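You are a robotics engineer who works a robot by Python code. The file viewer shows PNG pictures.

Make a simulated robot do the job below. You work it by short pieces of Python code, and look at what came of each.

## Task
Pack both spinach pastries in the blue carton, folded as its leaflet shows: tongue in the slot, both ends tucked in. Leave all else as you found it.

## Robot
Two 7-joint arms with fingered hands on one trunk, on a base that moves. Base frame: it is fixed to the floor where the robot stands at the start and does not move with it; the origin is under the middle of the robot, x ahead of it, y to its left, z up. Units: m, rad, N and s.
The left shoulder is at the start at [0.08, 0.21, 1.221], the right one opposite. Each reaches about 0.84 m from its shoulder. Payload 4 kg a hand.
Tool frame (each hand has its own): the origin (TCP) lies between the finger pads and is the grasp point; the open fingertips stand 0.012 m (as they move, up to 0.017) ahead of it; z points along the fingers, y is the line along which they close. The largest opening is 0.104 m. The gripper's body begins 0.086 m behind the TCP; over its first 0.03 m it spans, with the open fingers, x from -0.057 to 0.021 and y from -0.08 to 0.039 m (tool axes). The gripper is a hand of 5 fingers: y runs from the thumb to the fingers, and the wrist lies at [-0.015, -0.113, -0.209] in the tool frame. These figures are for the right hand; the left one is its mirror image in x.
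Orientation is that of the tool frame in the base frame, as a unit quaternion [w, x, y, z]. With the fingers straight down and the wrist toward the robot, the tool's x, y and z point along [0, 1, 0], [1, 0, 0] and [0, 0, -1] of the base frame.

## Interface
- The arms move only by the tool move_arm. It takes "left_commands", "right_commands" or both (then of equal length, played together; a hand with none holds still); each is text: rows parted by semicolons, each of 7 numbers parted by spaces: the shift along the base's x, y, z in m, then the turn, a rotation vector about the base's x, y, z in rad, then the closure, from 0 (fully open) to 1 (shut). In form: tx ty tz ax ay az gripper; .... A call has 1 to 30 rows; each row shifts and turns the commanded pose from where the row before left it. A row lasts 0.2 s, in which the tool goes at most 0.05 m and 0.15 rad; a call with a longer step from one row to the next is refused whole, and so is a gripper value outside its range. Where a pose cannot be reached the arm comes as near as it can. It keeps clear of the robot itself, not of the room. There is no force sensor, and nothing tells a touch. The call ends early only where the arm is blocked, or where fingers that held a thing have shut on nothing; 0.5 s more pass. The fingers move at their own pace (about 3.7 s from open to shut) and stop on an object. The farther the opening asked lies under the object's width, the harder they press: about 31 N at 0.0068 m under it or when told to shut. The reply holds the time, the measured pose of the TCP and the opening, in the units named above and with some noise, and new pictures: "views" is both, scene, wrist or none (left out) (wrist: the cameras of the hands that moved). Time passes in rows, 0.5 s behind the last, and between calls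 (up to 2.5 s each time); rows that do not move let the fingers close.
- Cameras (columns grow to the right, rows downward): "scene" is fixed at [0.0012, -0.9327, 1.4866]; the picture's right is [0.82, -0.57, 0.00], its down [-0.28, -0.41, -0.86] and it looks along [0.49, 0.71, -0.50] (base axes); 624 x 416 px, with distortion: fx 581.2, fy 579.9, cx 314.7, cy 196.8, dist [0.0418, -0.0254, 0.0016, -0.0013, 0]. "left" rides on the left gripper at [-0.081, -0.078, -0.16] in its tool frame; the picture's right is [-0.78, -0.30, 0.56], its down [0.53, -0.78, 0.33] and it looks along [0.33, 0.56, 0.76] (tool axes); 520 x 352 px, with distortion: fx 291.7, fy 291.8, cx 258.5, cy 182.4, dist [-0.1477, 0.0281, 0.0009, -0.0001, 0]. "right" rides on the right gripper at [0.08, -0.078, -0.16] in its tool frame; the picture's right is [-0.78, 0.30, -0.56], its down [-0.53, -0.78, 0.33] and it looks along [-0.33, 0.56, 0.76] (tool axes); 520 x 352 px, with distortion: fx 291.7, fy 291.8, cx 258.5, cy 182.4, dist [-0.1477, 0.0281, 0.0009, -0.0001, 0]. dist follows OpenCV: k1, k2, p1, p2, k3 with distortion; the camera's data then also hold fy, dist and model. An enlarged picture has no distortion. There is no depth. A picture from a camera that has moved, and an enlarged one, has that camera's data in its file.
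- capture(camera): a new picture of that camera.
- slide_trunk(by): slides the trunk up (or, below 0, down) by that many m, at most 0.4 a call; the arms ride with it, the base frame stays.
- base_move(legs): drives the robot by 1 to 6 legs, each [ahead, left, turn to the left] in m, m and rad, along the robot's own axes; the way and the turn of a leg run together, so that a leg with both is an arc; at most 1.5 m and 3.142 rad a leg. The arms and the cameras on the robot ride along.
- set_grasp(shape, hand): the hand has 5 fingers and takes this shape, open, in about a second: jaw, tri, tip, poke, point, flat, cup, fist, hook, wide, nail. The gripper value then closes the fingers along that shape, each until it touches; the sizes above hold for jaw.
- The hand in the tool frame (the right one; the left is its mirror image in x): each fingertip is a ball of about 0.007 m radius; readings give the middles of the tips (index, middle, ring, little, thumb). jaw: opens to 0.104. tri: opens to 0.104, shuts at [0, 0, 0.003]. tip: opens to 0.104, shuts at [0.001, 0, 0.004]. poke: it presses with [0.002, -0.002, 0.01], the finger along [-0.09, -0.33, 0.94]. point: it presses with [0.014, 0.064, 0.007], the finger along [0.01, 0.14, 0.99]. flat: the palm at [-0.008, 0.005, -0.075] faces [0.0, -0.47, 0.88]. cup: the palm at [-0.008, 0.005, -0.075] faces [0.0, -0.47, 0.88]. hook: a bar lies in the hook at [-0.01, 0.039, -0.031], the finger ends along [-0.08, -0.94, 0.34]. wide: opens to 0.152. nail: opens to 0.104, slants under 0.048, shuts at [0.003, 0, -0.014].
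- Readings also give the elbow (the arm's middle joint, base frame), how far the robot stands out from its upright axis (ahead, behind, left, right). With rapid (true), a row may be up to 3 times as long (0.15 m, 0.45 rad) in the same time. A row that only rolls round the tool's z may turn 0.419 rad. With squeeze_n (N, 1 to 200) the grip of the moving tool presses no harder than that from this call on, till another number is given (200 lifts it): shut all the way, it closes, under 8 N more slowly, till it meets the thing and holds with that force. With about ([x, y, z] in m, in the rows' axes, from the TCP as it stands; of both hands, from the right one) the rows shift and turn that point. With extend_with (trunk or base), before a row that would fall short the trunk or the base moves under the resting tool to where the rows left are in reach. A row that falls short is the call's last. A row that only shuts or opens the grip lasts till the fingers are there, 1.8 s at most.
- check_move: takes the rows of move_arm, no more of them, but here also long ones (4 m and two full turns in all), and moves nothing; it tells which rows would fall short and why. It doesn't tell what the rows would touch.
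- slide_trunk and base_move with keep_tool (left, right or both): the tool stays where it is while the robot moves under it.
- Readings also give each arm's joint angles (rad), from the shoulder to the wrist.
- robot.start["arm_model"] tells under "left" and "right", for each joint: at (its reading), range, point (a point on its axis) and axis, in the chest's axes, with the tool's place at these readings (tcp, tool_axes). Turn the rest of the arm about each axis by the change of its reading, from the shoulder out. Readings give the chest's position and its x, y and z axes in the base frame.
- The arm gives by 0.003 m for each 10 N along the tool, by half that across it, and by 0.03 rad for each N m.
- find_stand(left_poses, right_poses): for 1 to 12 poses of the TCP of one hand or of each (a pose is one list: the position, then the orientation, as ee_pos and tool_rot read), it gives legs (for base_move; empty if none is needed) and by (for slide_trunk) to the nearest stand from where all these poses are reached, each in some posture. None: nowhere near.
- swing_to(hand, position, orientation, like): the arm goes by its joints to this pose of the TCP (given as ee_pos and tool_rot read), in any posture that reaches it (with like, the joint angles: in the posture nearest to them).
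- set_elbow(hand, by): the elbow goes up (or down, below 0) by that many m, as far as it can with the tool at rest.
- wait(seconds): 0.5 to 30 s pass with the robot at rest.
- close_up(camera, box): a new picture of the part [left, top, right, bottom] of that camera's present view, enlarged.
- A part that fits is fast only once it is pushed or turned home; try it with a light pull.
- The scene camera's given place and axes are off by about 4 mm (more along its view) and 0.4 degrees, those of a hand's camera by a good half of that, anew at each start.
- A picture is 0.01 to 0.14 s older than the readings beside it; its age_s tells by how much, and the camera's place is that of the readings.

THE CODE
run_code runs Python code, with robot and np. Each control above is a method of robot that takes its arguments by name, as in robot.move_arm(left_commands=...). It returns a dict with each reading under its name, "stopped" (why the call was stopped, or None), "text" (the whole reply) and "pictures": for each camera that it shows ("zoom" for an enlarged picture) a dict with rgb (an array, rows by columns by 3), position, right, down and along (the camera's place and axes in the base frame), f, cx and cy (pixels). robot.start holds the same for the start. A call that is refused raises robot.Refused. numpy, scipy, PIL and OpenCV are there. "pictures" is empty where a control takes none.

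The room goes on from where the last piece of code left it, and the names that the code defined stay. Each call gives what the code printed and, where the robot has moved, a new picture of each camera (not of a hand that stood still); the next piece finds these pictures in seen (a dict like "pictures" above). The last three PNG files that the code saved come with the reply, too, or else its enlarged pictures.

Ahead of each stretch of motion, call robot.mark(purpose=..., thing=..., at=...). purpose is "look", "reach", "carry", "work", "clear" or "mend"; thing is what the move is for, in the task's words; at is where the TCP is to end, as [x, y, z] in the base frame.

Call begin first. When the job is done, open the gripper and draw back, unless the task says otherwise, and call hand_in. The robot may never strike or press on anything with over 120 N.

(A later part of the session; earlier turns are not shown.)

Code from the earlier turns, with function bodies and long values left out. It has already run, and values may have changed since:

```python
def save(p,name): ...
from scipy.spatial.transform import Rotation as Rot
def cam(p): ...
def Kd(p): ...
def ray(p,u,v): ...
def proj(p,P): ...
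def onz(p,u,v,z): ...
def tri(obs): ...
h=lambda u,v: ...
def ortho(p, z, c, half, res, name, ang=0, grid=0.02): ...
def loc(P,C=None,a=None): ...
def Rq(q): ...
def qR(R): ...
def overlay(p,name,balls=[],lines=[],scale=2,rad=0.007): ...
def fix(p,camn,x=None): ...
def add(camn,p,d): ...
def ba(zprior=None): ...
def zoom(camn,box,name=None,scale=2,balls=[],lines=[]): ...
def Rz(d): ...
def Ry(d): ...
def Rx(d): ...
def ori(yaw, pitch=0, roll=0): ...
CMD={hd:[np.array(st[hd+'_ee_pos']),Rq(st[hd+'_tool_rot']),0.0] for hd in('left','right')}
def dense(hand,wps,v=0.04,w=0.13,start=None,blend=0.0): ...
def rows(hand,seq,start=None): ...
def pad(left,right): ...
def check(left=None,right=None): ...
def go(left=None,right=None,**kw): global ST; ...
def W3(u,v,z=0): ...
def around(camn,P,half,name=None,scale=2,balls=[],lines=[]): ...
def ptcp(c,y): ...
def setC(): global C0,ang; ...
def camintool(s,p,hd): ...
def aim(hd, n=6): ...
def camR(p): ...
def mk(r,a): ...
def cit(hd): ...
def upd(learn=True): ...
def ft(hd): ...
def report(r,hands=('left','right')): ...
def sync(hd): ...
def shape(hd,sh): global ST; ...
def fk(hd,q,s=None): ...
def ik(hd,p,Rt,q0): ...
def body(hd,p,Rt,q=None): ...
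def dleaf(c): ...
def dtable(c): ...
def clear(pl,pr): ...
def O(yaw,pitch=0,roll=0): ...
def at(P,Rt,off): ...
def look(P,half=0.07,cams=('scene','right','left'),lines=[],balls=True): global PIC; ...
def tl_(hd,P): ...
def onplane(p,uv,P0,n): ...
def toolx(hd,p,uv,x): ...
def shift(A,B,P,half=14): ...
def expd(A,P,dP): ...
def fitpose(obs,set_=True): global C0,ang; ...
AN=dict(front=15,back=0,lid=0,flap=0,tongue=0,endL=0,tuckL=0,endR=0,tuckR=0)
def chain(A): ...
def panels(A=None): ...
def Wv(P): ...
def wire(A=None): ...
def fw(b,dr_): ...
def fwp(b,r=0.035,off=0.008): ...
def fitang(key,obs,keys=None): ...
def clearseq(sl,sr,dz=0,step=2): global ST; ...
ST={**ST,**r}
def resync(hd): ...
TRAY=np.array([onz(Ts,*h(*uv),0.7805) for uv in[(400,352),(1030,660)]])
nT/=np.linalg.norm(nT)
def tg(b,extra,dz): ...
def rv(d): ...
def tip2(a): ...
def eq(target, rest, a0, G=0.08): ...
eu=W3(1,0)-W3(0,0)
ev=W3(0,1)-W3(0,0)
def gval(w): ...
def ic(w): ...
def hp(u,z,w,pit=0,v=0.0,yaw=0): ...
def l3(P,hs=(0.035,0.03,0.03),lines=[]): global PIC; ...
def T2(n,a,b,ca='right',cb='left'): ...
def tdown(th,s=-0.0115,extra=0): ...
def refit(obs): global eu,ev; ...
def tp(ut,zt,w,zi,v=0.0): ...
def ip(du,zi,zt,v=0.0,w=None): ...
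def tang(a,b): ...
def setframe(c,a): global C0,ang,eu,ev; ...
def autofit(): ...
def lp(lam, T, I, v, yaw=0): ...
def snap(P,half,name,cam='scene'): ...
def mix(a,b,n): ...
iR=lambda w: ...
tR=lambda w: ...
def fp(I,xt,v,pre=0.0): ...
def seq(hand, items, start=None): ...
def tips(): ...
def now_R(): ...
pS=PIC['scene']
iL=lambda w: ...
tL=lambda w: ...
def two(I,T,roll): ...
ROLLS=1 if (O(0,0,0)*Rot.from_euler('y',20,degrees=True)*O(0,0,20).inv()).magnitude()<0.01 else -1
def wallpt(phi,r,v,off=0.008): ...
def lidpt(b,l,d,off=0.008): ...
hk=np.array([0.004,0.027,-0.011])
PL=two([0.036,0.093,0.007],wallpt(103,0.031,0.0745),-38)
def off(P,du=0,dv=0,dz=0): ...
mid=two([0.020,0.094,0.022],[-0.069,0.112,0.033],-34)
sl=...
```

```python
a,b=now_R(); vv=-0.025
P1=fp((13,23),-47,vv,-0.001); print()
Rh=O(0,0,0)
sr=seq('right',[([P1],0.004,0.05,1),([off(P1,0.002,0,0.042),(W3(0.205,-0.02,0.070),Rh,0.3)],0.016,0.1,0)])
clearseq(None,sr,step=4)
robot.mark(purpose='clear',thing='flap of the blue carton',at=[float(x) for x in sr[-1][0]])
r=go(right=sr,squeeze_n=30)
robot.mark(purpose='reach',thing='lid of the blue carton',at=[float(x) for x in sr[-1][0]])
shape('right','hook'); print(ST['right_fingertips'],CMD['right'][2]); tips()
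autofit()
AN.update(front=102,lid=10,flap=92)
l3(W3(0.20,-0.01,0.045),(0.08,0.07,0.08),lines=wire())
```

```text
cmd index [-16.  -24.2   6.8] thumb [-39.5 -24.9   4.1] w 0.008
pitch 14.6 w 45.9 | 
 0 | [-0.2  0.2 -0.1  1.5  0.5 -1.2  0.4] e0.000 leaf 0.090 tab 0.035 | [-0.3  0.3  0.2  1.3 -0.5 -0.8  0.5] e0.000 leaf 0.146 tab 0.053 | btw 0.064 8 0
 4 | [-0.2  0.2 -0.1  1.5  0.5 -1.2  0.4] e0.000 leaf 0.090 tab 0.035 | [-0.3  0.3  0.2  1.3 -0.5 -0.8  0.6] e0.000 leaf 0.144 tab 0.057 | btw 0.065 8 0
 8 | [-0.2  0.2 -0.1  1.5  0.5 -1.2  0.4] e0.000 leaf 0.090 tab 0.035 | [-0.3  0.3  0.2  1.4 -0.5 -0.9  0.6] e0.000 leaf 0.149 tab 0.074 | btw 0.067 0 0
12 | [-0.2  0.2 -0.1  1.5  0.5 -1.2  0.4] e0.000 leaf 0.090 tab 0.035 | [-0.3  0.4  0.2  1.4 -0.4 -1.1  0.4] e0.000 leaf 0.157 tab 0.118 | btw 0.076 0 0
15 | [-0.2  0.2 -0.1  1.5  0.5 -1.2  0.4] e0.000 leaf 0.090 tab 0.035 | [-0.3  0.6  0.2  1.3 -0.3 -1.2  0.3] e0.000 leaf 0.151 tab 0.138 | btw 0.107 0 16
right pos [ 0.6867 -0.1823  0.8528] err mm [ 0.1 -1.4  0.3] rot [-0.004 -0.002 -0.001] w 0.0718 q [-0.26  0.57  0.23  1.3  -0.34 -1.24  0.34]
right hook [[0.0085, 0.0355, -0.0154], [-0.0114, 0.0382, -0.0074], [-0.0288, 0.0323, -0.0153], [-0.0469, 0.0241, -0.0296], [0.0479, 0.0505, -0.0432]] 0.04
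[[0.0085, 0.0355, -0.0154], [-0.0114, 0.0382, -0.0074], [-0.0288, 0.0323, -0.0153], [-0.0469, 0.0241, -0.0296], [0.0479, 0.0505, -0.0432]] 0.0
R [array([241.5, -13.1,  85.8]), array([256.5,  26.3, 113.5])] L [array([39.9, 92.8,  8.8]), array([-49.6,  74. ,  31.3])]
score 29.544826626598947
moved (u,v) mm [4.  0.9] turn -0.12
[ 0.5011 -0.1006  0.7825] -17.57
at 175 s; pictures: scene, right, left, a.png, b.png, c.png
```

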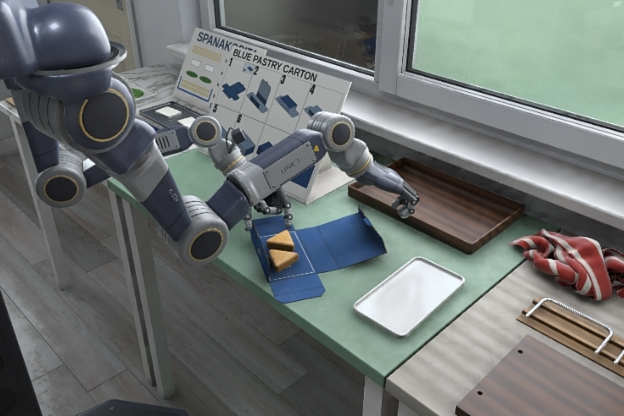

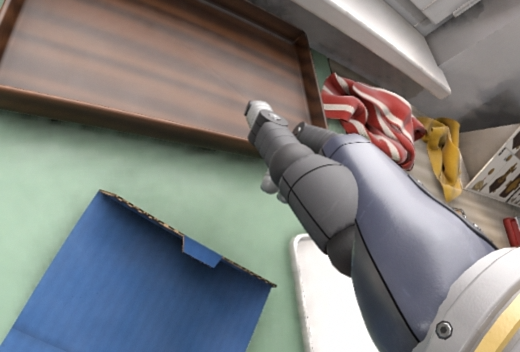

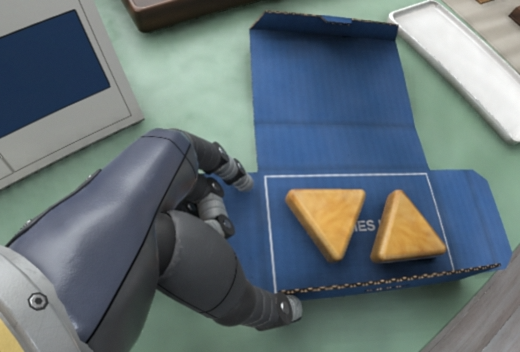

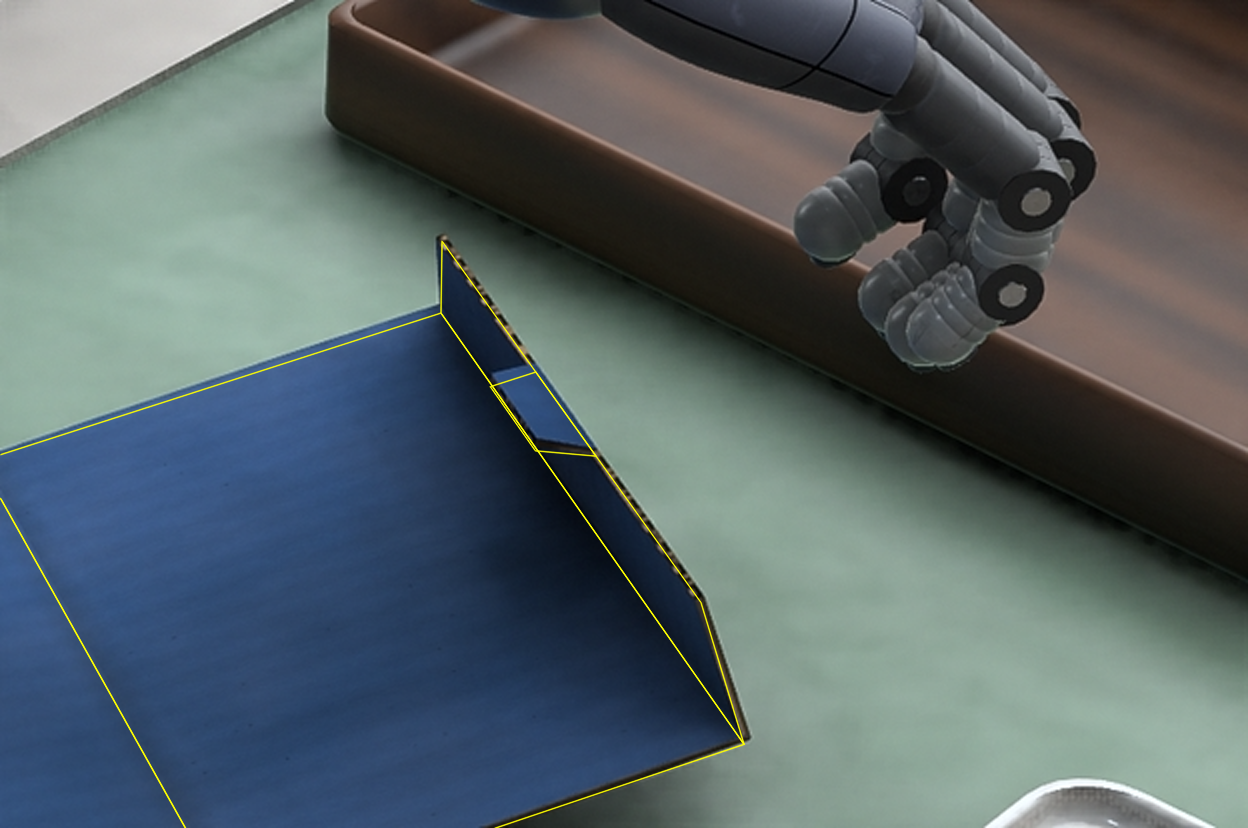

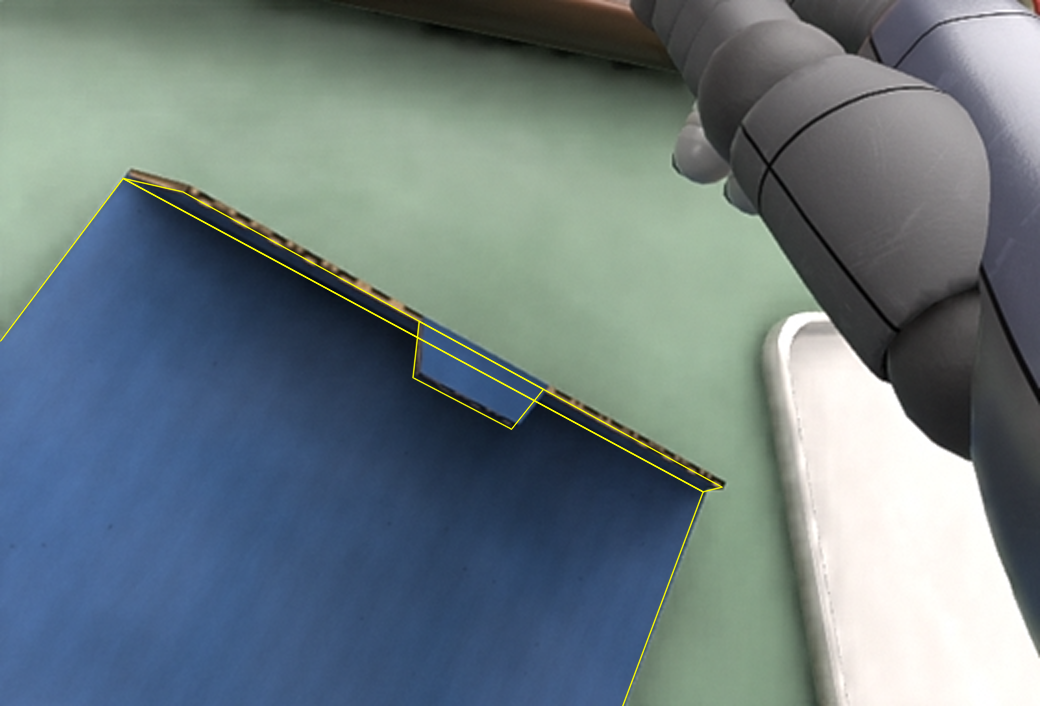

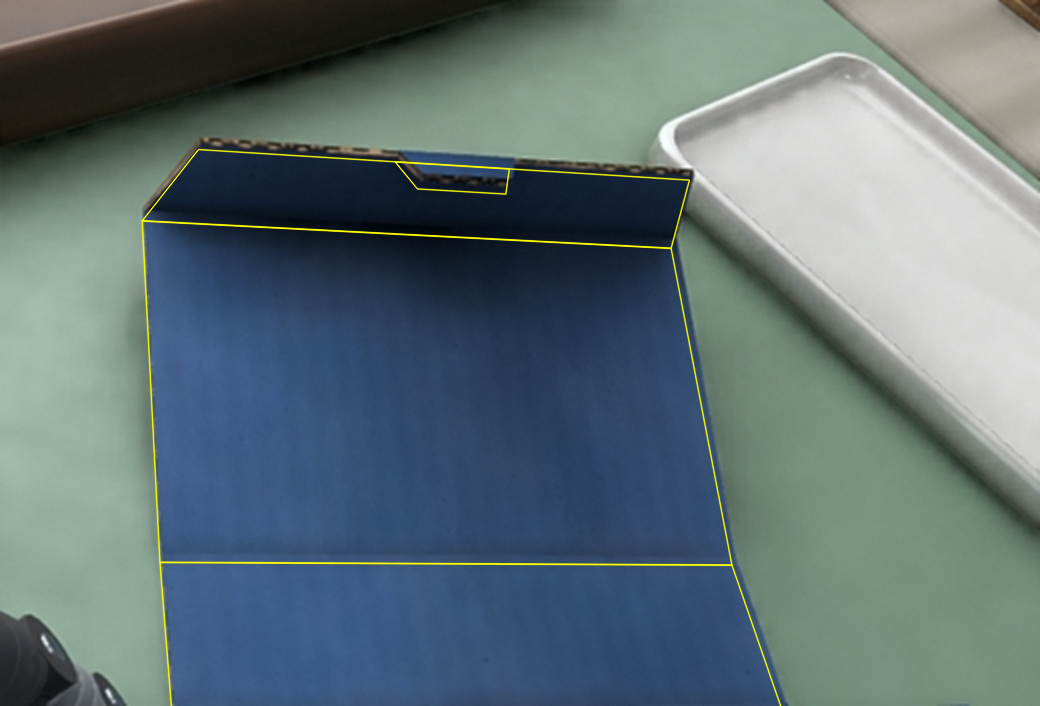

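```python
HK=np.array(ST['right_fingertips']); AN.update(lid=10.7,flap=91,tongue=71,front=96)
def segd(p,a,b):
    t=np.clip((p-a)@(b-a)/((b-a)@(b-a)),0,1); return np.linalg.norm(p-a-t*(b-a))
def gaps(pose,A):
    c=chain({**AN,**A}); out=[]
    for f in HK:
        q=loc(pose[0]+pose[1].apply(f)); out.append(min(segd(q[[0,2]],c[i],c[i+1]) for i in range(4))-0.008)
    return (np.array(out)*1000).round(1)
def hkp(b,l,Rq_,v,d=None,ex=(0,0)):
    a=b+l
    if a<=40: q=lidpt(b,l,0.1022,0)+0.008*np.array([np.sin(np.radians(40)),-np.cos(np.radians(40))])
    else: q=lidpt(b,l,d or 0.1022-0.008*np.radians(min(a,150)-40))
    return (at(W3(q[0]+ex[0],v,q[1]+ex[1]),Rq_,HK[0]),Rq_,0.0)
vh=-0.012
PATH=[(0,10.7,-10),(3,21,-7),(16,32,-2),(28,43,2),(39,52,4),(58,58,4),(77,62,4),(92,64,4),(97,66,4)]
for yaw,pit in((22,-6),(26,-10)):
    sr=[]
    for b,l,ro in PATH:
        P=hkp(b,l,O(yaw,pit,ro),vh); sr.append(P)
        print(b,l,gaps(P,dict(back=b,lid=l)),'z',[round(loc(P[0]+P[1].apply(f))[2]*1000,1) for f in HK])
    clearseq(None,sr,step=1)
P=hkp(0,10.7,O(22,-6,-10),vh,ex=(0.012,0))
print('tray',[round(float((P[0]+P[1].apply(c)-TRAY[0])@nT),3) for c in([0.008,0.074,-0.03],[-0.011,0.074,-0.02],[0.057,0.06,-0.043])])
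```

```text
0 10.7 [ 0.  10.3  7.9 10.9 -0.1] z [np.float64(11.8), np.float64(7.2), np.float64(18.6), np.float64(36.5), np.float64(30.7)]
3 21 [ 0.  10.8  8.1 13.1  3.6] z [np.float64(36.8), np.float64(31.0), np.float64(41.6), np.float64(58.7), np.float64(57.9)]
16 32 [ 0.  11.9  8.9 11.9 10.3] z [np.float64(81.1), np.float64(73.5), np.float64(82.6), np.float64(98.3), np.float64(105.8)]
28 43 [ 0.  11.5 10.8 11.2 14.3] z [np.float64(109.9), np.float64(101.0), np.float64(108.9), np.float64(123.3), np.float64(137.4)]
39 52 [-0.   8.8 10.9 12.6 16.2] z [np.float64(122.3), np.float64(112.7), np.float64(120.0), np.float64(133.7), np.float64(151.1)]
58 58 [-0.   3.8  8.8 15.8 18.9] z [np.float64(122.7), np.float64(113.1), np.float64(120.4), np.float64(134.1), np.float64(151.5)]
77 62 [ 0.  -1.4  5.4 16.5 23.5] z [np.float64(106.6), np.float64(97.0), np.float64(104.2), np.float64(118.0), np.float64(135.3)]
92 64 [ 0.  -5.1  2.3 15.3 27.3] z [np.float64(86.3), np.float64(76.7), np.float64(83.9), np.float64(97.7), np.float64(115.1)]
97 66 [-0.  -6.6  0.9 14.4 28.2] z [np.float64(76.4), np.float64(66.8), np.float64(74.0), np.float64(87.8), np.float64(105.2)]
 0 | [-0.2  0.2 -0.1  1.5  0.5 -1.2  0.4] e0.000 leaf 0.090 tab 0.035 | [-0.2  0.5  0.2  1.2 -0.2 -1.2 -0.1] e0.000 leaf 0.155 tab 0.071 | btw 0.080 0 0
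 1 | [-0.2  0.2 -0.1  1.5  0.5 -1.2  0.4] e0.000 leaf 0.090 tab 0.035 | [-0.2  0.5  0.2  1.3 -0.2 -1.2 -0.1] e0.000 leaf 0.175 tab 0.096 | btw 0.072 0 0
 2 | [-0.2  0.2 -0.1  1.5  0.5 -1.2  0.4] e0.000 leaf 0.090 tab 0.035 | [-0.2  0.4  0.2  1.5 -0.1 -1.4 -0.1] e0.000 leaf 0.208 tab 0.138 | btw 0.064 0 0
 3 | [-0.2  0.2 -0.1  1.5  0.5 -1.2  0.4] e0.000 leaf 0.090 tab 0.035 | [-0.2  0.4  0.2  1.7 -0.  -1.5 -0.1] e0.000 leaf 0.222 tab 0.163 | btw 0.065 0 0
 4 | [-0.2  0.2 -0.1  1.5  0.5 -1.2  0.4] e0.000 leaf 0.090 tab 0.035 | [-0.3  0.3  0.2  1.8  0.  -1.6 -0. ] e0.000 leaf 0.236 tab 0.173 | btw 0.066 0 0
 5 | [-0.2  0.2 -0.1  1.5  0.5 -1.2  0.4] e0.000 leaf 0.090 tab 0.035 | [-0.3  0.2  0.2  2.   0.  -1.6  0.1] e0.000 leaf 0.252 tab 0.174 | btw 0.068 0 0
 6 | [-0.2  0.2 -0.1  1.5  0.5 -1.2  0.4] e0.000 leaf 0.090 tab 0.035 | [-0.4  0.   0.1  2.1 -0.  -1.6  0.2] e0.000 leaf 0.264 tab 0.158 | btw 0.075 0 0
 7 | [-0.2  0.2 -0.1  1.5  0.5 -1.2  0.4] e0.000 leaf 0.090 tab 0.035 | [-0.4 -0.1  0.1  2.1 -0.  -1.5  0.2] e0.000 leaf 0.268 tab 0.137 | btw 0.084 0 0
 8 | [-0.2  0.2 -0.1  1.5  0.5 -1.2  0.4] e0.000 leaf 0.090 tab 0.035 | [-0.4 -0.2  0.1  2.1 -0.1 -1.4  0.3] e0.000 leaf 0.268 tab 0.127 | btw 0.087 0 0
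0 10.7 [ 0.  11.  10.4 15.5 -1.9] z [np.float64(11.8), np.float64(7.1), np.float64(18.8), np.float64(37.2), np.float64(29.4)]
3 21 [ 0.  11.5 10.5 17.6  1.7] z [np.float64(36.8), np.float64(30.9), np.float64(41.8), np.float64(59.4), np.float64(56.6)]
16 32 [ 0.  12.5 11.2 16.3  8.4] z [np.float64(81.1), np.float64(73.4), np.float64(82.8), np.float64(99.0), np.float64(104.5)]
28 43 [ 0.  12.1 13.  15.9 12.6] z [np.float64(109.9), np.float64(100.9), np.float64(109.1), np.float64(123.9), np.float64(136.1)]
39 52 [-0.   9.4 13.4 17.5 14.5] z [np.float64(122.3), np.float64(112.6), np.float64(120.2), np.float64(134.4), np.float64(149.8)]
58 58 [-0.   4.4 11.2 20.4 17.1] z [np.float64(122.7), np.float64(113.0), np.float64(120.6), np.float64(134.8), np.float64(150.2)]
77 62 [ 0.  -1.   7.2 20.2 21.7] z [np.float64(106.6), np.float64(96.9), np.float64(104.4), np.float64(118.6), np.float64(134.0)]
92 64 [ 0.  -5.   3.5 17.9 25.6] z [np.float64(86.3), np.float64(76.6), np.float64(84.2), np.float64(98.4), np.float64(113.8)]
97 66 [-0.  -6.5  1.9 16.5 26.6] z [np.float64(76.4), np.float64(66.7), np.float64(74.3), np.float64(88.5), np.float64(103.9)]
 0 | [-0.2  0.2 -0.1  1.5  0.5 -1.2  0.4] e0.000 leaf 0.090 tab 0.035 | [-0.2  0.5  0.2  1.2 -0.2 -1.2 -0.1] e0.000 leaf 0.158 tab 0.071 | btw 0.084 0 0
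 1 | [-0.2  0.2 -0.1  1.5  0.5 -1.2  0.4] e0.000 leaf 0.090 tab 0.035 | [-0.2  0.5  0.2  1.3 -0.1 -1.3 -0.2] e0.000 leaf 0.177 tab 0.096 | btw 0.079 0 0
 2 | [-0.2  0.2 -0.1  1.5  0.5 -1.2  0.4] e0.000 leaf 0.090 tab 0.035 | [-0.2  0.5  0.2  1.5 -0.1 -1.5 -0.2] e0.000 leaf 0.207 tab 0.138 | btw 0.074 0 0
 3 | [-0.2  0.2 -0.1  1.5  0.5 -1.2  0.4] e0.000 leaf 0.090 tab 0.035 | [-0.2  0.5  0.2  1.6  0.  -1.6 -0.2] e0.000 leaf 0.220 tab 0.164 | btw 0.075 0 0
 4 | [-0.2  0.2 -0.1  1.5  0.5 -1.2  0.4] e0.000 leaf 0.090 tab 0.035 | [-0.2  0.4  0.2  1.8  0.  -1.7 -0.1] e0.000 leaf 0.233 tab 0.173 | btw 0.075 0 0
 5 | [-0.2  0.2 -0.1  1.5  0.5 -1.2  0.4] e0.000 leaf 0.090 tab 0.035 | [-0.3  0.2  0.2  2.   0.  -1.7 -0. ] e0.000 leaf 0.249 tab 0.175 | btw 0.073 0 0
 6 | [-0.2  0.2 -0.1  1.5  0.5 -1.2  0.4] e0.000 leaf 0.090 tab 0.035 | [-0.3  0.1  0.2  2.1  0.  -1.7  0.1] e0.000 leaf 0.260 tab 0.158 | btw 0.077 0 0
 7 | [-0.2  0.2 -0.1  1.5  0.5 -1.2  0.4] e0.000 leaf 0.090 tab 0.035 | [-0.4 -0.   0.1  2.1  0.  -1.6  0.1] e0.000 leaf 0.264 tab 0.138 | btw 0.082 0 0
 8 | [-0.2  0.2 -0.1  1.5  0.5 -1.2  0.4] e0.000 leaf 0.090 tab 0.035 | [-0.4 -0.1  0.1  2.1  0.  -1.5  0.1] e0.000 leaf 0.264 tab 0.128 | btw 0.085 0 0
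tray [-0.051, -0.054, -0.059]
at 175 s; pictures: none, as the robot has not moved
```

```python
def hkq(b,l,Rq_,v,d=None):
    P=hkp(b,l,Rq_,v,d); g=min(0,gaps(P,dict(back=b,lid=l)).min())*1e-3; a=np.radians(b+l)
    return off(P,-g*np.sin(a),0,g*np.cos(a))
R0h=O(15,-6,-8); P0=hkp(0,10.7,R0h,vh)
print(gaps(P0,{}),[round(loc(P0[0]+P0[1].apply(f))[2]*1000,1) for f in HK])
sr=seq('right',[([off(P0,0.022,0,0.035),off(P0,0.013,0,0.001)],0.014,0.1,1),([off(P0,0,0,0.0)],0.004,0.1,1),
   ([hkq(3,21,O(16,-5,-6),vh),hkq(16,32,O(19,-3,-1),vh),hkq(28,43,O(22,0,3),vh)],0.009,0.1,0)])
clearseq(None,sr,step=5); check(right=sr)
robot.mark(purpose='work',thing='lid of the blue carton',at=[float(x) for x in sr[-1][0]])
r=go(right=sr); autofit(); tips()
AN.update(back=28,lid=43)
l3(W3(0.07,-0.01,0.06),(0.12,0.08,0.11),lines=wire())
```

```text
[0.  8.9 3.6 4.5 6. ] [np.float64(11.8), np.float64(6.5), np.float64(17.3), np.float64(34.7), np.float64(32.2)]
 0 | [-0.2  0.2 -0.1  1.5  0.5 -1.2  0.4] e0.000 leaf 0.090 tab 0.035 | [-0.2  0.6  0.2  1.3 -0.3 -1.2  0.2] e0.000 leaf 0.150 tab 0.129 | btw 0.104 0 0
 5 | [-0.2  0.2 -0.1  1.5  0.5 -1.2  0.4] e0.000 leaf 0.090 tab 0.035 | [-0.2  0.5  0.2  1.2 -0.3 -1.2  0.1] e0.000 leaf 0.139 tab 0.072 | btw 0.092 8 0
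10 | [-0.2  0.2 -0.1  1.5  0.5 -1.2  0.4] e0.000 leaf 0.090 tab 0.035 | [-0.2  0.5  0.2  1.2 -0.3 -1.2  0.1] e0.000 leaf 0.143 tab 0.071 | btw 0.082 0 0
15 | [-0.2  0.2 -0.1  1.5  0.5 -1.2  0.4] e0.000 leaf 0.090 tab 0.035 | [-0.2  0.4  0.2  1.4 -0.2 -1.3  0. ] e0.000 leaf 0.175 tab 0.104 | btw 0.066 0 0
20 | [-0.2  0.2 -0.1  1.5  0.5 -1.2  0.4] e0.000 leaf 0.090 tab 0.035 | [-0.2  0.4  0.2  1.6 -0.1 -1.4 -0. ] e0.000 leaf 0.211 tab 0.137 | btw 0.059 0 0
25 | [-0.2  0.2 -0.1  1.5  0.5 -1.2  0.4] e0.000 leaf 0.090 tab 0.035 | [-0.2  0.3  0.2  1.8  0.  -1.4 -0.1] e0.000 leaf 0.227 tab 0.160 | btw 0.062 0 0
26 rows: every row is in reach
right fingertips at the last pose, as now bent (base frame): [[0.62, -0.153, 0.892], [0.625, -0.171, 0.884], [0.619, -0.189, 0.89], [0.613, -0.209, 0.903], [0.631, -0.113, 0.922]]
right pos [ 0.5855 -0.164   0.8769] err mm [ 0.3 -2.7  0.3] rot [-0.004 -0.007  0.002] w 0.04 q [-0.22  0.29  0.22  1.77  0.03 -1.41 -0.07]
score 40.11903878825306
moved (u,v) mm [3.4 5.4] turn -11.91
[ 0.506  -0.0965  0.7825] -29.48
R [array([126.3,   4.3, 112.5]), array([116.8,  46.4, 138.7])] L [array([12.8, 94.4,  7.6]), array([-70. ,  58. ,  30.1])]
at 181 s; pictures: scene, right, a.png, b.png, c.png
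```

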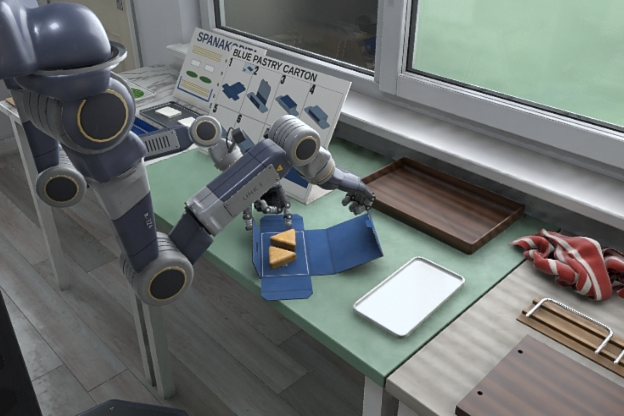

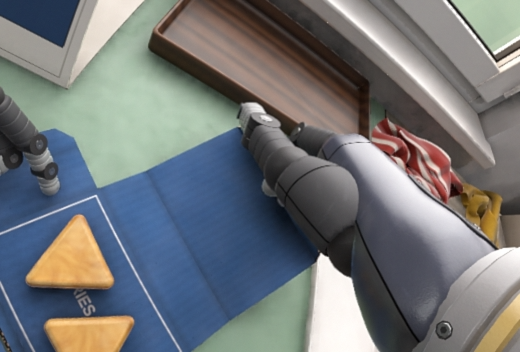

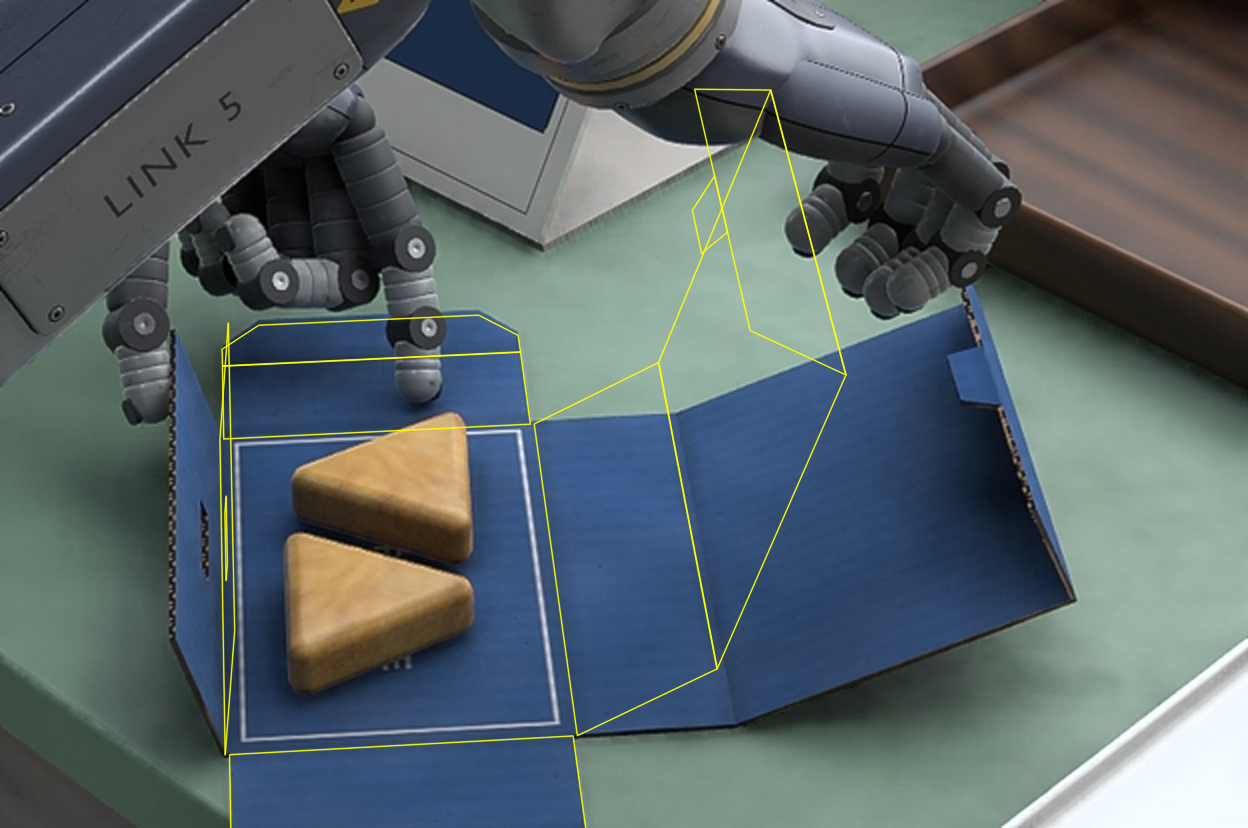

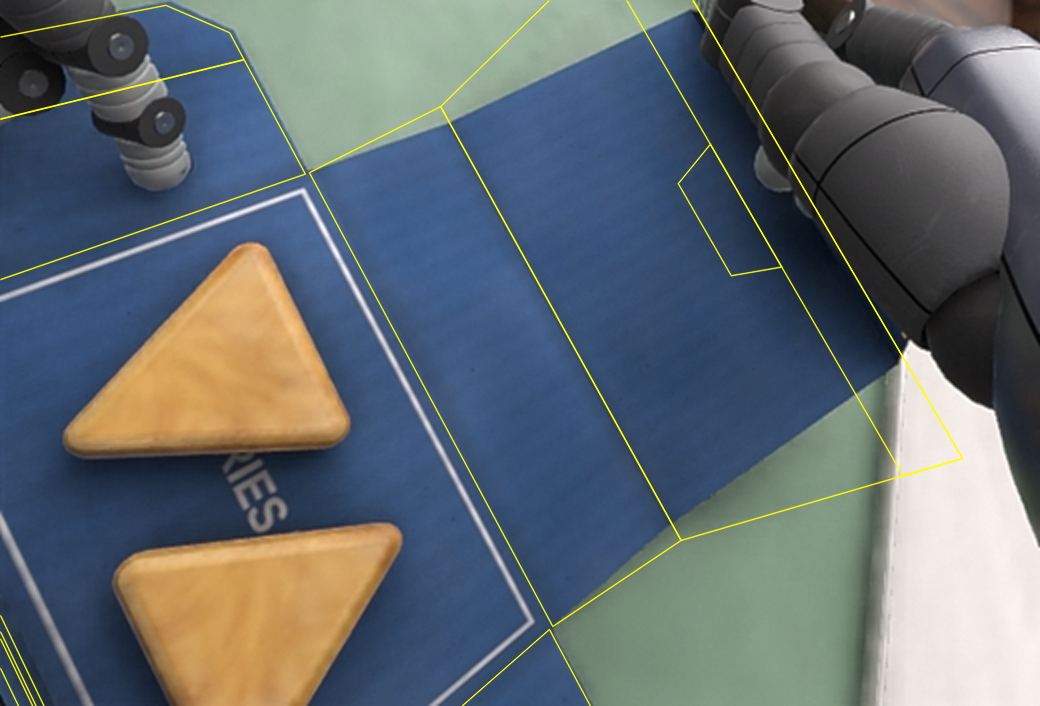

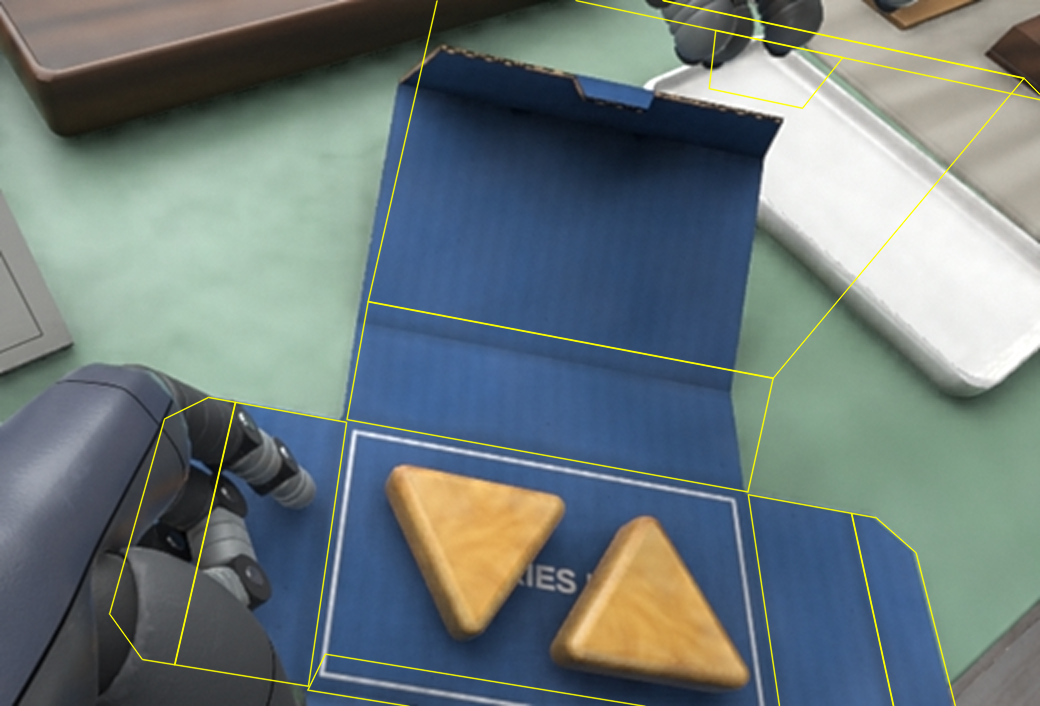

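```python
AN.update(back=0,lid=20,front=73)
pS=PIC['scene']
fitang('lid',[(pS,(1074,599),'lid',2),(pS,(737,723),'back',2),(PIC['left'],(402,83),'lid',1)],['lid','back'])
fitang('flap',[(pS,(1030,505),'flap',2),(pS,(965,287),'flap',1),(PIC['left'],(443,48),'flap',1),(PIC['left'],(781,120),'flap',2)])
fitang('front',[(pS,(172,638),'front',2),(pS,(174,331),'front',1)])
for yaw,pit,ro,d in((12,-20,0,0.099),(12,-28,0,0.097),(12,-28,5,0.097),(8,-30,0,0.095),(15,-30,8,0.095)):
    q=lidpt(0,AN['lid'],d); Rq_=O(yaw,pit,ro); P=(at(W3(q[0],0,q[1]),Rq_,HK[0]),Rq_,0)
    print(yaw,pit,ro,d,gaps(P,{}),[round(loc(P[0]+P[1].apply(f))[2]*1000,1) for f in HK]); clearseq(None,[P])
LH=two([0.038,0.094,0.007],[-0.038,0.094,0.007],-35); clearseq([LH],[P])
```

```text
{'lid': 19.3, 'back': 2.0} [-0.4  0.  -0.9 -0.2 -0.   0.1]
{'flap': 94.3} [ 0.1  0.9 -4.6 -9.1  0.6 -0.   3.1 -0.1]
{'front': 73.2} [ 0.2 -0.  -0.3 -0.5]
12 -20 0 0.099 [ 4.9 14.2  5.7 -0.4  9.5] [np.float64(24.2), np.float64(15.7), np.float64(25.2), np.float64(41.4), np.float64(45.2)]
 0 | [-0.2  0.2 -0.1  1.5  0.5 -1.2  0.4] e0.000 leaf 0.090 tab 0.035 | [-0.2  0.6  0.2  1.2 -0.2 -1.5  0.3] e0.000 leaf 0.155 tab 0.080 | btw 0.127 0 15
12 -28 0 0.097 [ 4.8 13.6  5.3  0.1  8.9] [np.float64(23.5), np.float64(15.2), np.float64(24.9), np.float64(41.4), np.float64(41.0)]
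 0 | [-0.2  0.2 -0.1  1.5  0.5 -1.2  0.4] e0.000 leaf 0.090 tab 0.035 | [-0.1  0.7  0.2  1.  -0.2 -1.6  0.2] e0.000 leaf 0.152 tab 0.078 | btw 0.130 0 15
12 -28 5 0.097 [ 4.8 15.1  8.4 -0.4 10.2] [np.float64(23.5), np.float64(13.5), np.float64(21.7), np.float64(36.5), np.float64(44.4)]
 0 | [-0.2  0.2 -0.1  1.5  0.5 -1.2  0.4] e0.000 leaf 0.090 tab 0.035 | [-0.1  0.7  0.3  1.  -0.1 -1.5  0.2] e0.000 leaf 0.170 tab 0.074 | btw 0.141 0 14
8 -30 0 0.095 [ 4.8 12.9  4.2 -4.8 10.3] [np.float64(22.8), np.float64(14.6), np.float64(24.4), np.float64(40.8), np.float64(39.4)]
 0 | [-0.2  0.2 -0.1  1.5  0.5 -1.2  0.4] e0.000 leaf 0.090 tab 0.035 | [-0.1  0.7  0.2  1.  -0.2 -1.6  0.3] e0.000 leaf 0.149 tab 0.077 | btw 0.129 0 14
15 -30 8 0.095 [ 4.8 16.2 10.7  2.4  7.3] [np.float64(22.8), np.float64(11.9), np.float64(19.2), np.float64(33.0), np.float64(44.7)]
 0 | [-0.2  0.2 -0.1  1.5  0.5 -1.2  0.4] e0.000 leaf 0.090 tab 0.035 | [-0.1  0.7  0.3  1.  -0.1 -1.6  0.1] e0.000 leaf 0.182 tab 0.069 | btw 0.149 0 14
 0 | [-0.1  0.3 -0.   1.3  0.8 -1.2 -0.3] e0.000 leaf 0.044 tab 0.039 | [-0.1  0.7  0.3  1.  -0.1 -1.6  0.1] e0.000 leaf 0.182 tab 0.069 | btw 0.168 8 0
at 181 s; pictures: none, as the robot has not moved
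```

```python
AN.update(flap=91)
def hkd(b,l,Rq_,v,d):
    q=lidpt(b,l,d); P=(at(W3(q[0],v,q[1]),Rq_,HK[0]),Rq_,0.0); g=min(0,gaps(P,dict(back=b,lid=l))[:3].min())*1e-3; a=np.radians(b+l)
    P=off(P,-g*np.sin(a),0,g*np.cos(a)); print(b,l,gaps(P,dict(back=b,lid=l))); return P
vh=0.0
P0=hkd(2,19.3,O(17,-30,8),vh,0.093)
K1=[hkd(8,32,O(16,-30,8),vh,0.090),hkd(19,44,O(15,-26,6),vh,0.087),hkd(22,57,O(15,-20,5),vh,0.085),hkd(31,70,O(15,-10,4),vh,0.083)]
LH=two([0.038,0.094,0.007],[-0.038,0.094,0.007],-30)
m1=two([0.014,0.096,0.017],[-0.076,0.075,0.031],-36); m2=two([0.016,0.096,0.018],[-0.072,0.100,0.028],-33)
sl=seq('left',[([off(CMD['left'],-0.002,0,0.012)],0.007,0.1,0),([(m1[0],m1[1],CMD['left'][2]),(m2[0],m2[1],CMD['left'][2])],0.008,0.1,0),([off(LH,0,0.001,0.009)],0.008,0.1,1),([off(LH,0,0,-0.006)],0.005,0.1,0)])
sr=seq('right',[([off(P0,0.026,0,0.062),off(P0,0.028,0,0.02),off(P0,0.024,0,0.001)],0.016,0.1,1),([off(P0,0.005,0,-0.001),P0],0.005,0.1,1),(K1,0.010,0.1,0)])
print(len(sl),len(sr))
for i,P in enumerate(sr[:18]): print(i,gaps(P,{}),round(float((P[0]+P[1].apply([0.0,0.074,-0.03])-TRAY[0])@nT),3))
clearseq(sl,sr,step=4); check(left=(sl+[sl[-1]]*30)[:30],right=sr[:30])
```

```text
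2 19.3 [ 0.  11.6  6.4  0.5  4.8]
8 32 [-0.  10.7  7.7  1.7  6. ]
19 44 [0.  8.2 7.3 4.3 8.3]
22 57 [ 0.   6.6  7.   6.5 10.7]
31 70 [-0.   4.2  6.   8.3 15.1]
17 31
0 [45.4 31.3 36.3 48.9 73.7] -0.116
1 [36.3 24.2 30.9 44.3 64.2] -0.106
2 [30.7 19.6 26.7 40.9 57.9] -0.096
3 [26.7 17.9 26.3 40.9 53.5] -0.087
4 [27.2 21.9 30.1 44.1 53.8] -0.079
5 [32.5 29.5 36.8 49.8 58.6] -0.071
6 [25.2 24.6 31.3 42.2 49.1] -0.07
7 [20.  19.4 26.1 36.9 42.2] -0.07
8 [14.2 18.  21.7 30.8 36.1] -0.07
9 [12.8 22.4 21.7 24.5 27.4] -0.073
10 [12.8 22.4 21.7 24.5 27.4] -0.073
11 [ 9.  19.5 17.8 19.6 22.8] -0.076
12 [ 5.9 17.1 14.2 14.8 18.1] -0.08
13 [ 4.  15.6 11.3 10.1 13.5] -0.084
14 [ 2.6 14.2  9.1  5.3  8.9] -0.087
15 [ 0.  11.6  6.4  0.5  4.8] -0.091
16 [ 0.  11.6  6.4  0.5  4.8] -0.091
17 [-6.5  2.1 -3.1 -1.6  4.1] -0.095
 0 | [-0.2  0.2 -0.1  1.6  0.5 -1.2  0.4] e0.000 leaf 0.094 tab 0.041 | [-0.2  0.4  0.2  1.7  0.  -1.5 -0. ] e0.000 leaf 0.227 tab 0.157 | btw 0.074 0 0
 4 | [-0.1  0.2 -0.   1.5  0.6 -1.2  0.1] e0.000 leaf 0.081 tab 0.052 | [-0.1  0.8  0.3  1.2 -0.1 -1.7  0. ] e0.000 leaf 0.209 tab 0.141 | btw 0.165 0 14
 8 | [-0.1  0.3 -0.1  1.4  0.7 -1.3 -0.2] e0.000 leaf 0.062 tab 0.056 | [-0.   0.8  0.3  0.9 -0.1 -1.6  0.1] e0.000 leaf 0.192 tab 0.090 | btw 0.180 0 13
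12 | [-0.1  0.3 -0.1  1.3  0.7 -1.2 -0.3] e0.000 leaf 0.054 tab 0.055 | [-0.1  0.8  0.3  0.9 -0.1 -1.6  0.1] e0.000 leaf 0.185 tab 0.073 | btw 0.166 8 0
16 | [-0.1  0.3 -0.1  1.3  0.7 -1.1 -0.3] e0.000 leaf 0.047 tab 0.040 | [-0.1  0.7  0.3  1.  -0.  -1.6  0.1] e0.000 leaf 0.184 tab 0.073 | btw 0.164 0 14
20 | [-0.1  0.3 -0.1  1.3  0.7 -1.1 -0.3] e0.000 leaf 0.047 tab 0.040 | [-0.1  0.7  0.3  1.2 -0.1 -1.7  0.1] e0.000 leaf 0.194 tab 0.107 | btw 0.160 0 14
24 | [-0.1  0.3 -0.1  1.3  0.7 -1.1 -0.3] e0.000 leaf 0.047 tab 0.040 | [-0.2  0.6  0.2  1.4 -0.1 -1.8  0.2] e0.000 leaf 0.206 tab 0.138 | btw 0.137 0 0
28 | [-0.1  0.3 -0.1  1.3  0.7 -1.1 -0.3] e0.000 leaf 0.047 tab 0.040 | [-0.3  0.4  0.2  1.7 -0.1 -1.7  0.3] e0.000 leaf 0.225 tab 0.153 | btw 0.085 0 0
30 | [-0.1  0.3 -0.1  1.3  0.7 -1.1 -0.3] e0.000 leaf 0.047 tab 0.040 | [-0.3  0.3  0.2  1.8 -0.2 -1.7  0.4] e0.000 leaf 0.229 tab 0.157 | btw 0.062 0 0
30 rows: every row is in reach
left fingertips at the last pose, as now bent (base frame): [[0.592, -0.038, 0.783], [0.565, 0.017, 0.823], [0.571, 0.034, 0.822], [0.577, 0.046, 0.822], [0.512, 0.009, 0.784]]
right fingertips at the last pose, as now bent (base frame): [[0.582, -0.142, 0.888], [0.58, -0.16, 0.88], [0.57, -0.176, 0.884], [0.56, -0.193, 0.9], [0.612, -0.109, 0.912]]
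at 181 s; pictures: scene
```

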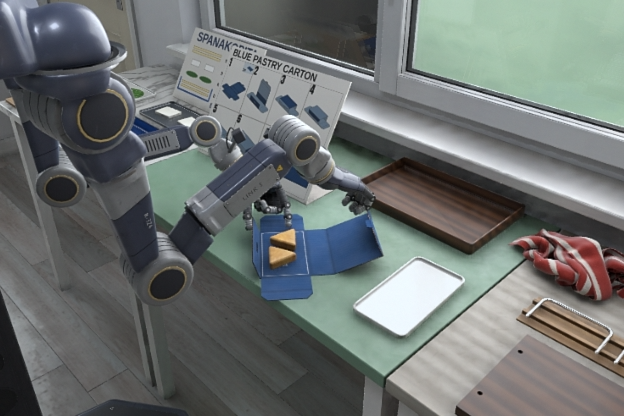

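```python
sr=seq('right',[([off(P0,0.026,0,0.062),off(P0,0.028,0,0.02),off(P0,0.024,0,0.001)],0.016,0.1,1),([off(P0,0.005,0,-0.001),P0],0.005,0.1,1),(K1[:2],0.009,0.1,0)])
robot.mark(purpose='mend',thing='lid of the blue carton',at=[float(x) for x in sr[-1][0]])
r=go(left=sl,right=sr); autofit(); tips()
AN.update(back=19,lid=44)
l3(W3(0.09,-0.01,0.05),(0.11,0.08,0.11),lines=wire())
```

```text
left pos [ 0.555  -0.0149  0.7938] err mm [ 1.7 -1.9  6.9] rot [-0.007 -0.013  0.   ] w 0.0499 q [-0.14  0.3  -0.05  1.34  0.7  -1.14 -0.28]
right pos [ 0.5876 -0.1668  0.8711] err mm [ 0.5 -3.4  0.4] rot [ 0.005 -0.001  0.005] w 0.04 q [-0.21  0.61  0.29  1.42 -0.1  -1.79  0.18]
score 39.42651867297027
moved (u,v) mm [-1.7 -1.4] turn 0.47
[ 0.5038 -0.0968  0.7825] -29.02
R [array([140.1,  -3.6,  89.6]), array([155.6,  40.6, 109.9])] L [array([38.2, 93.4,  8.6]), array([-26.8,  92.6,  10. ])]
at 187 s; pictures: scene, right, left, a.png, b.png, c.png
```

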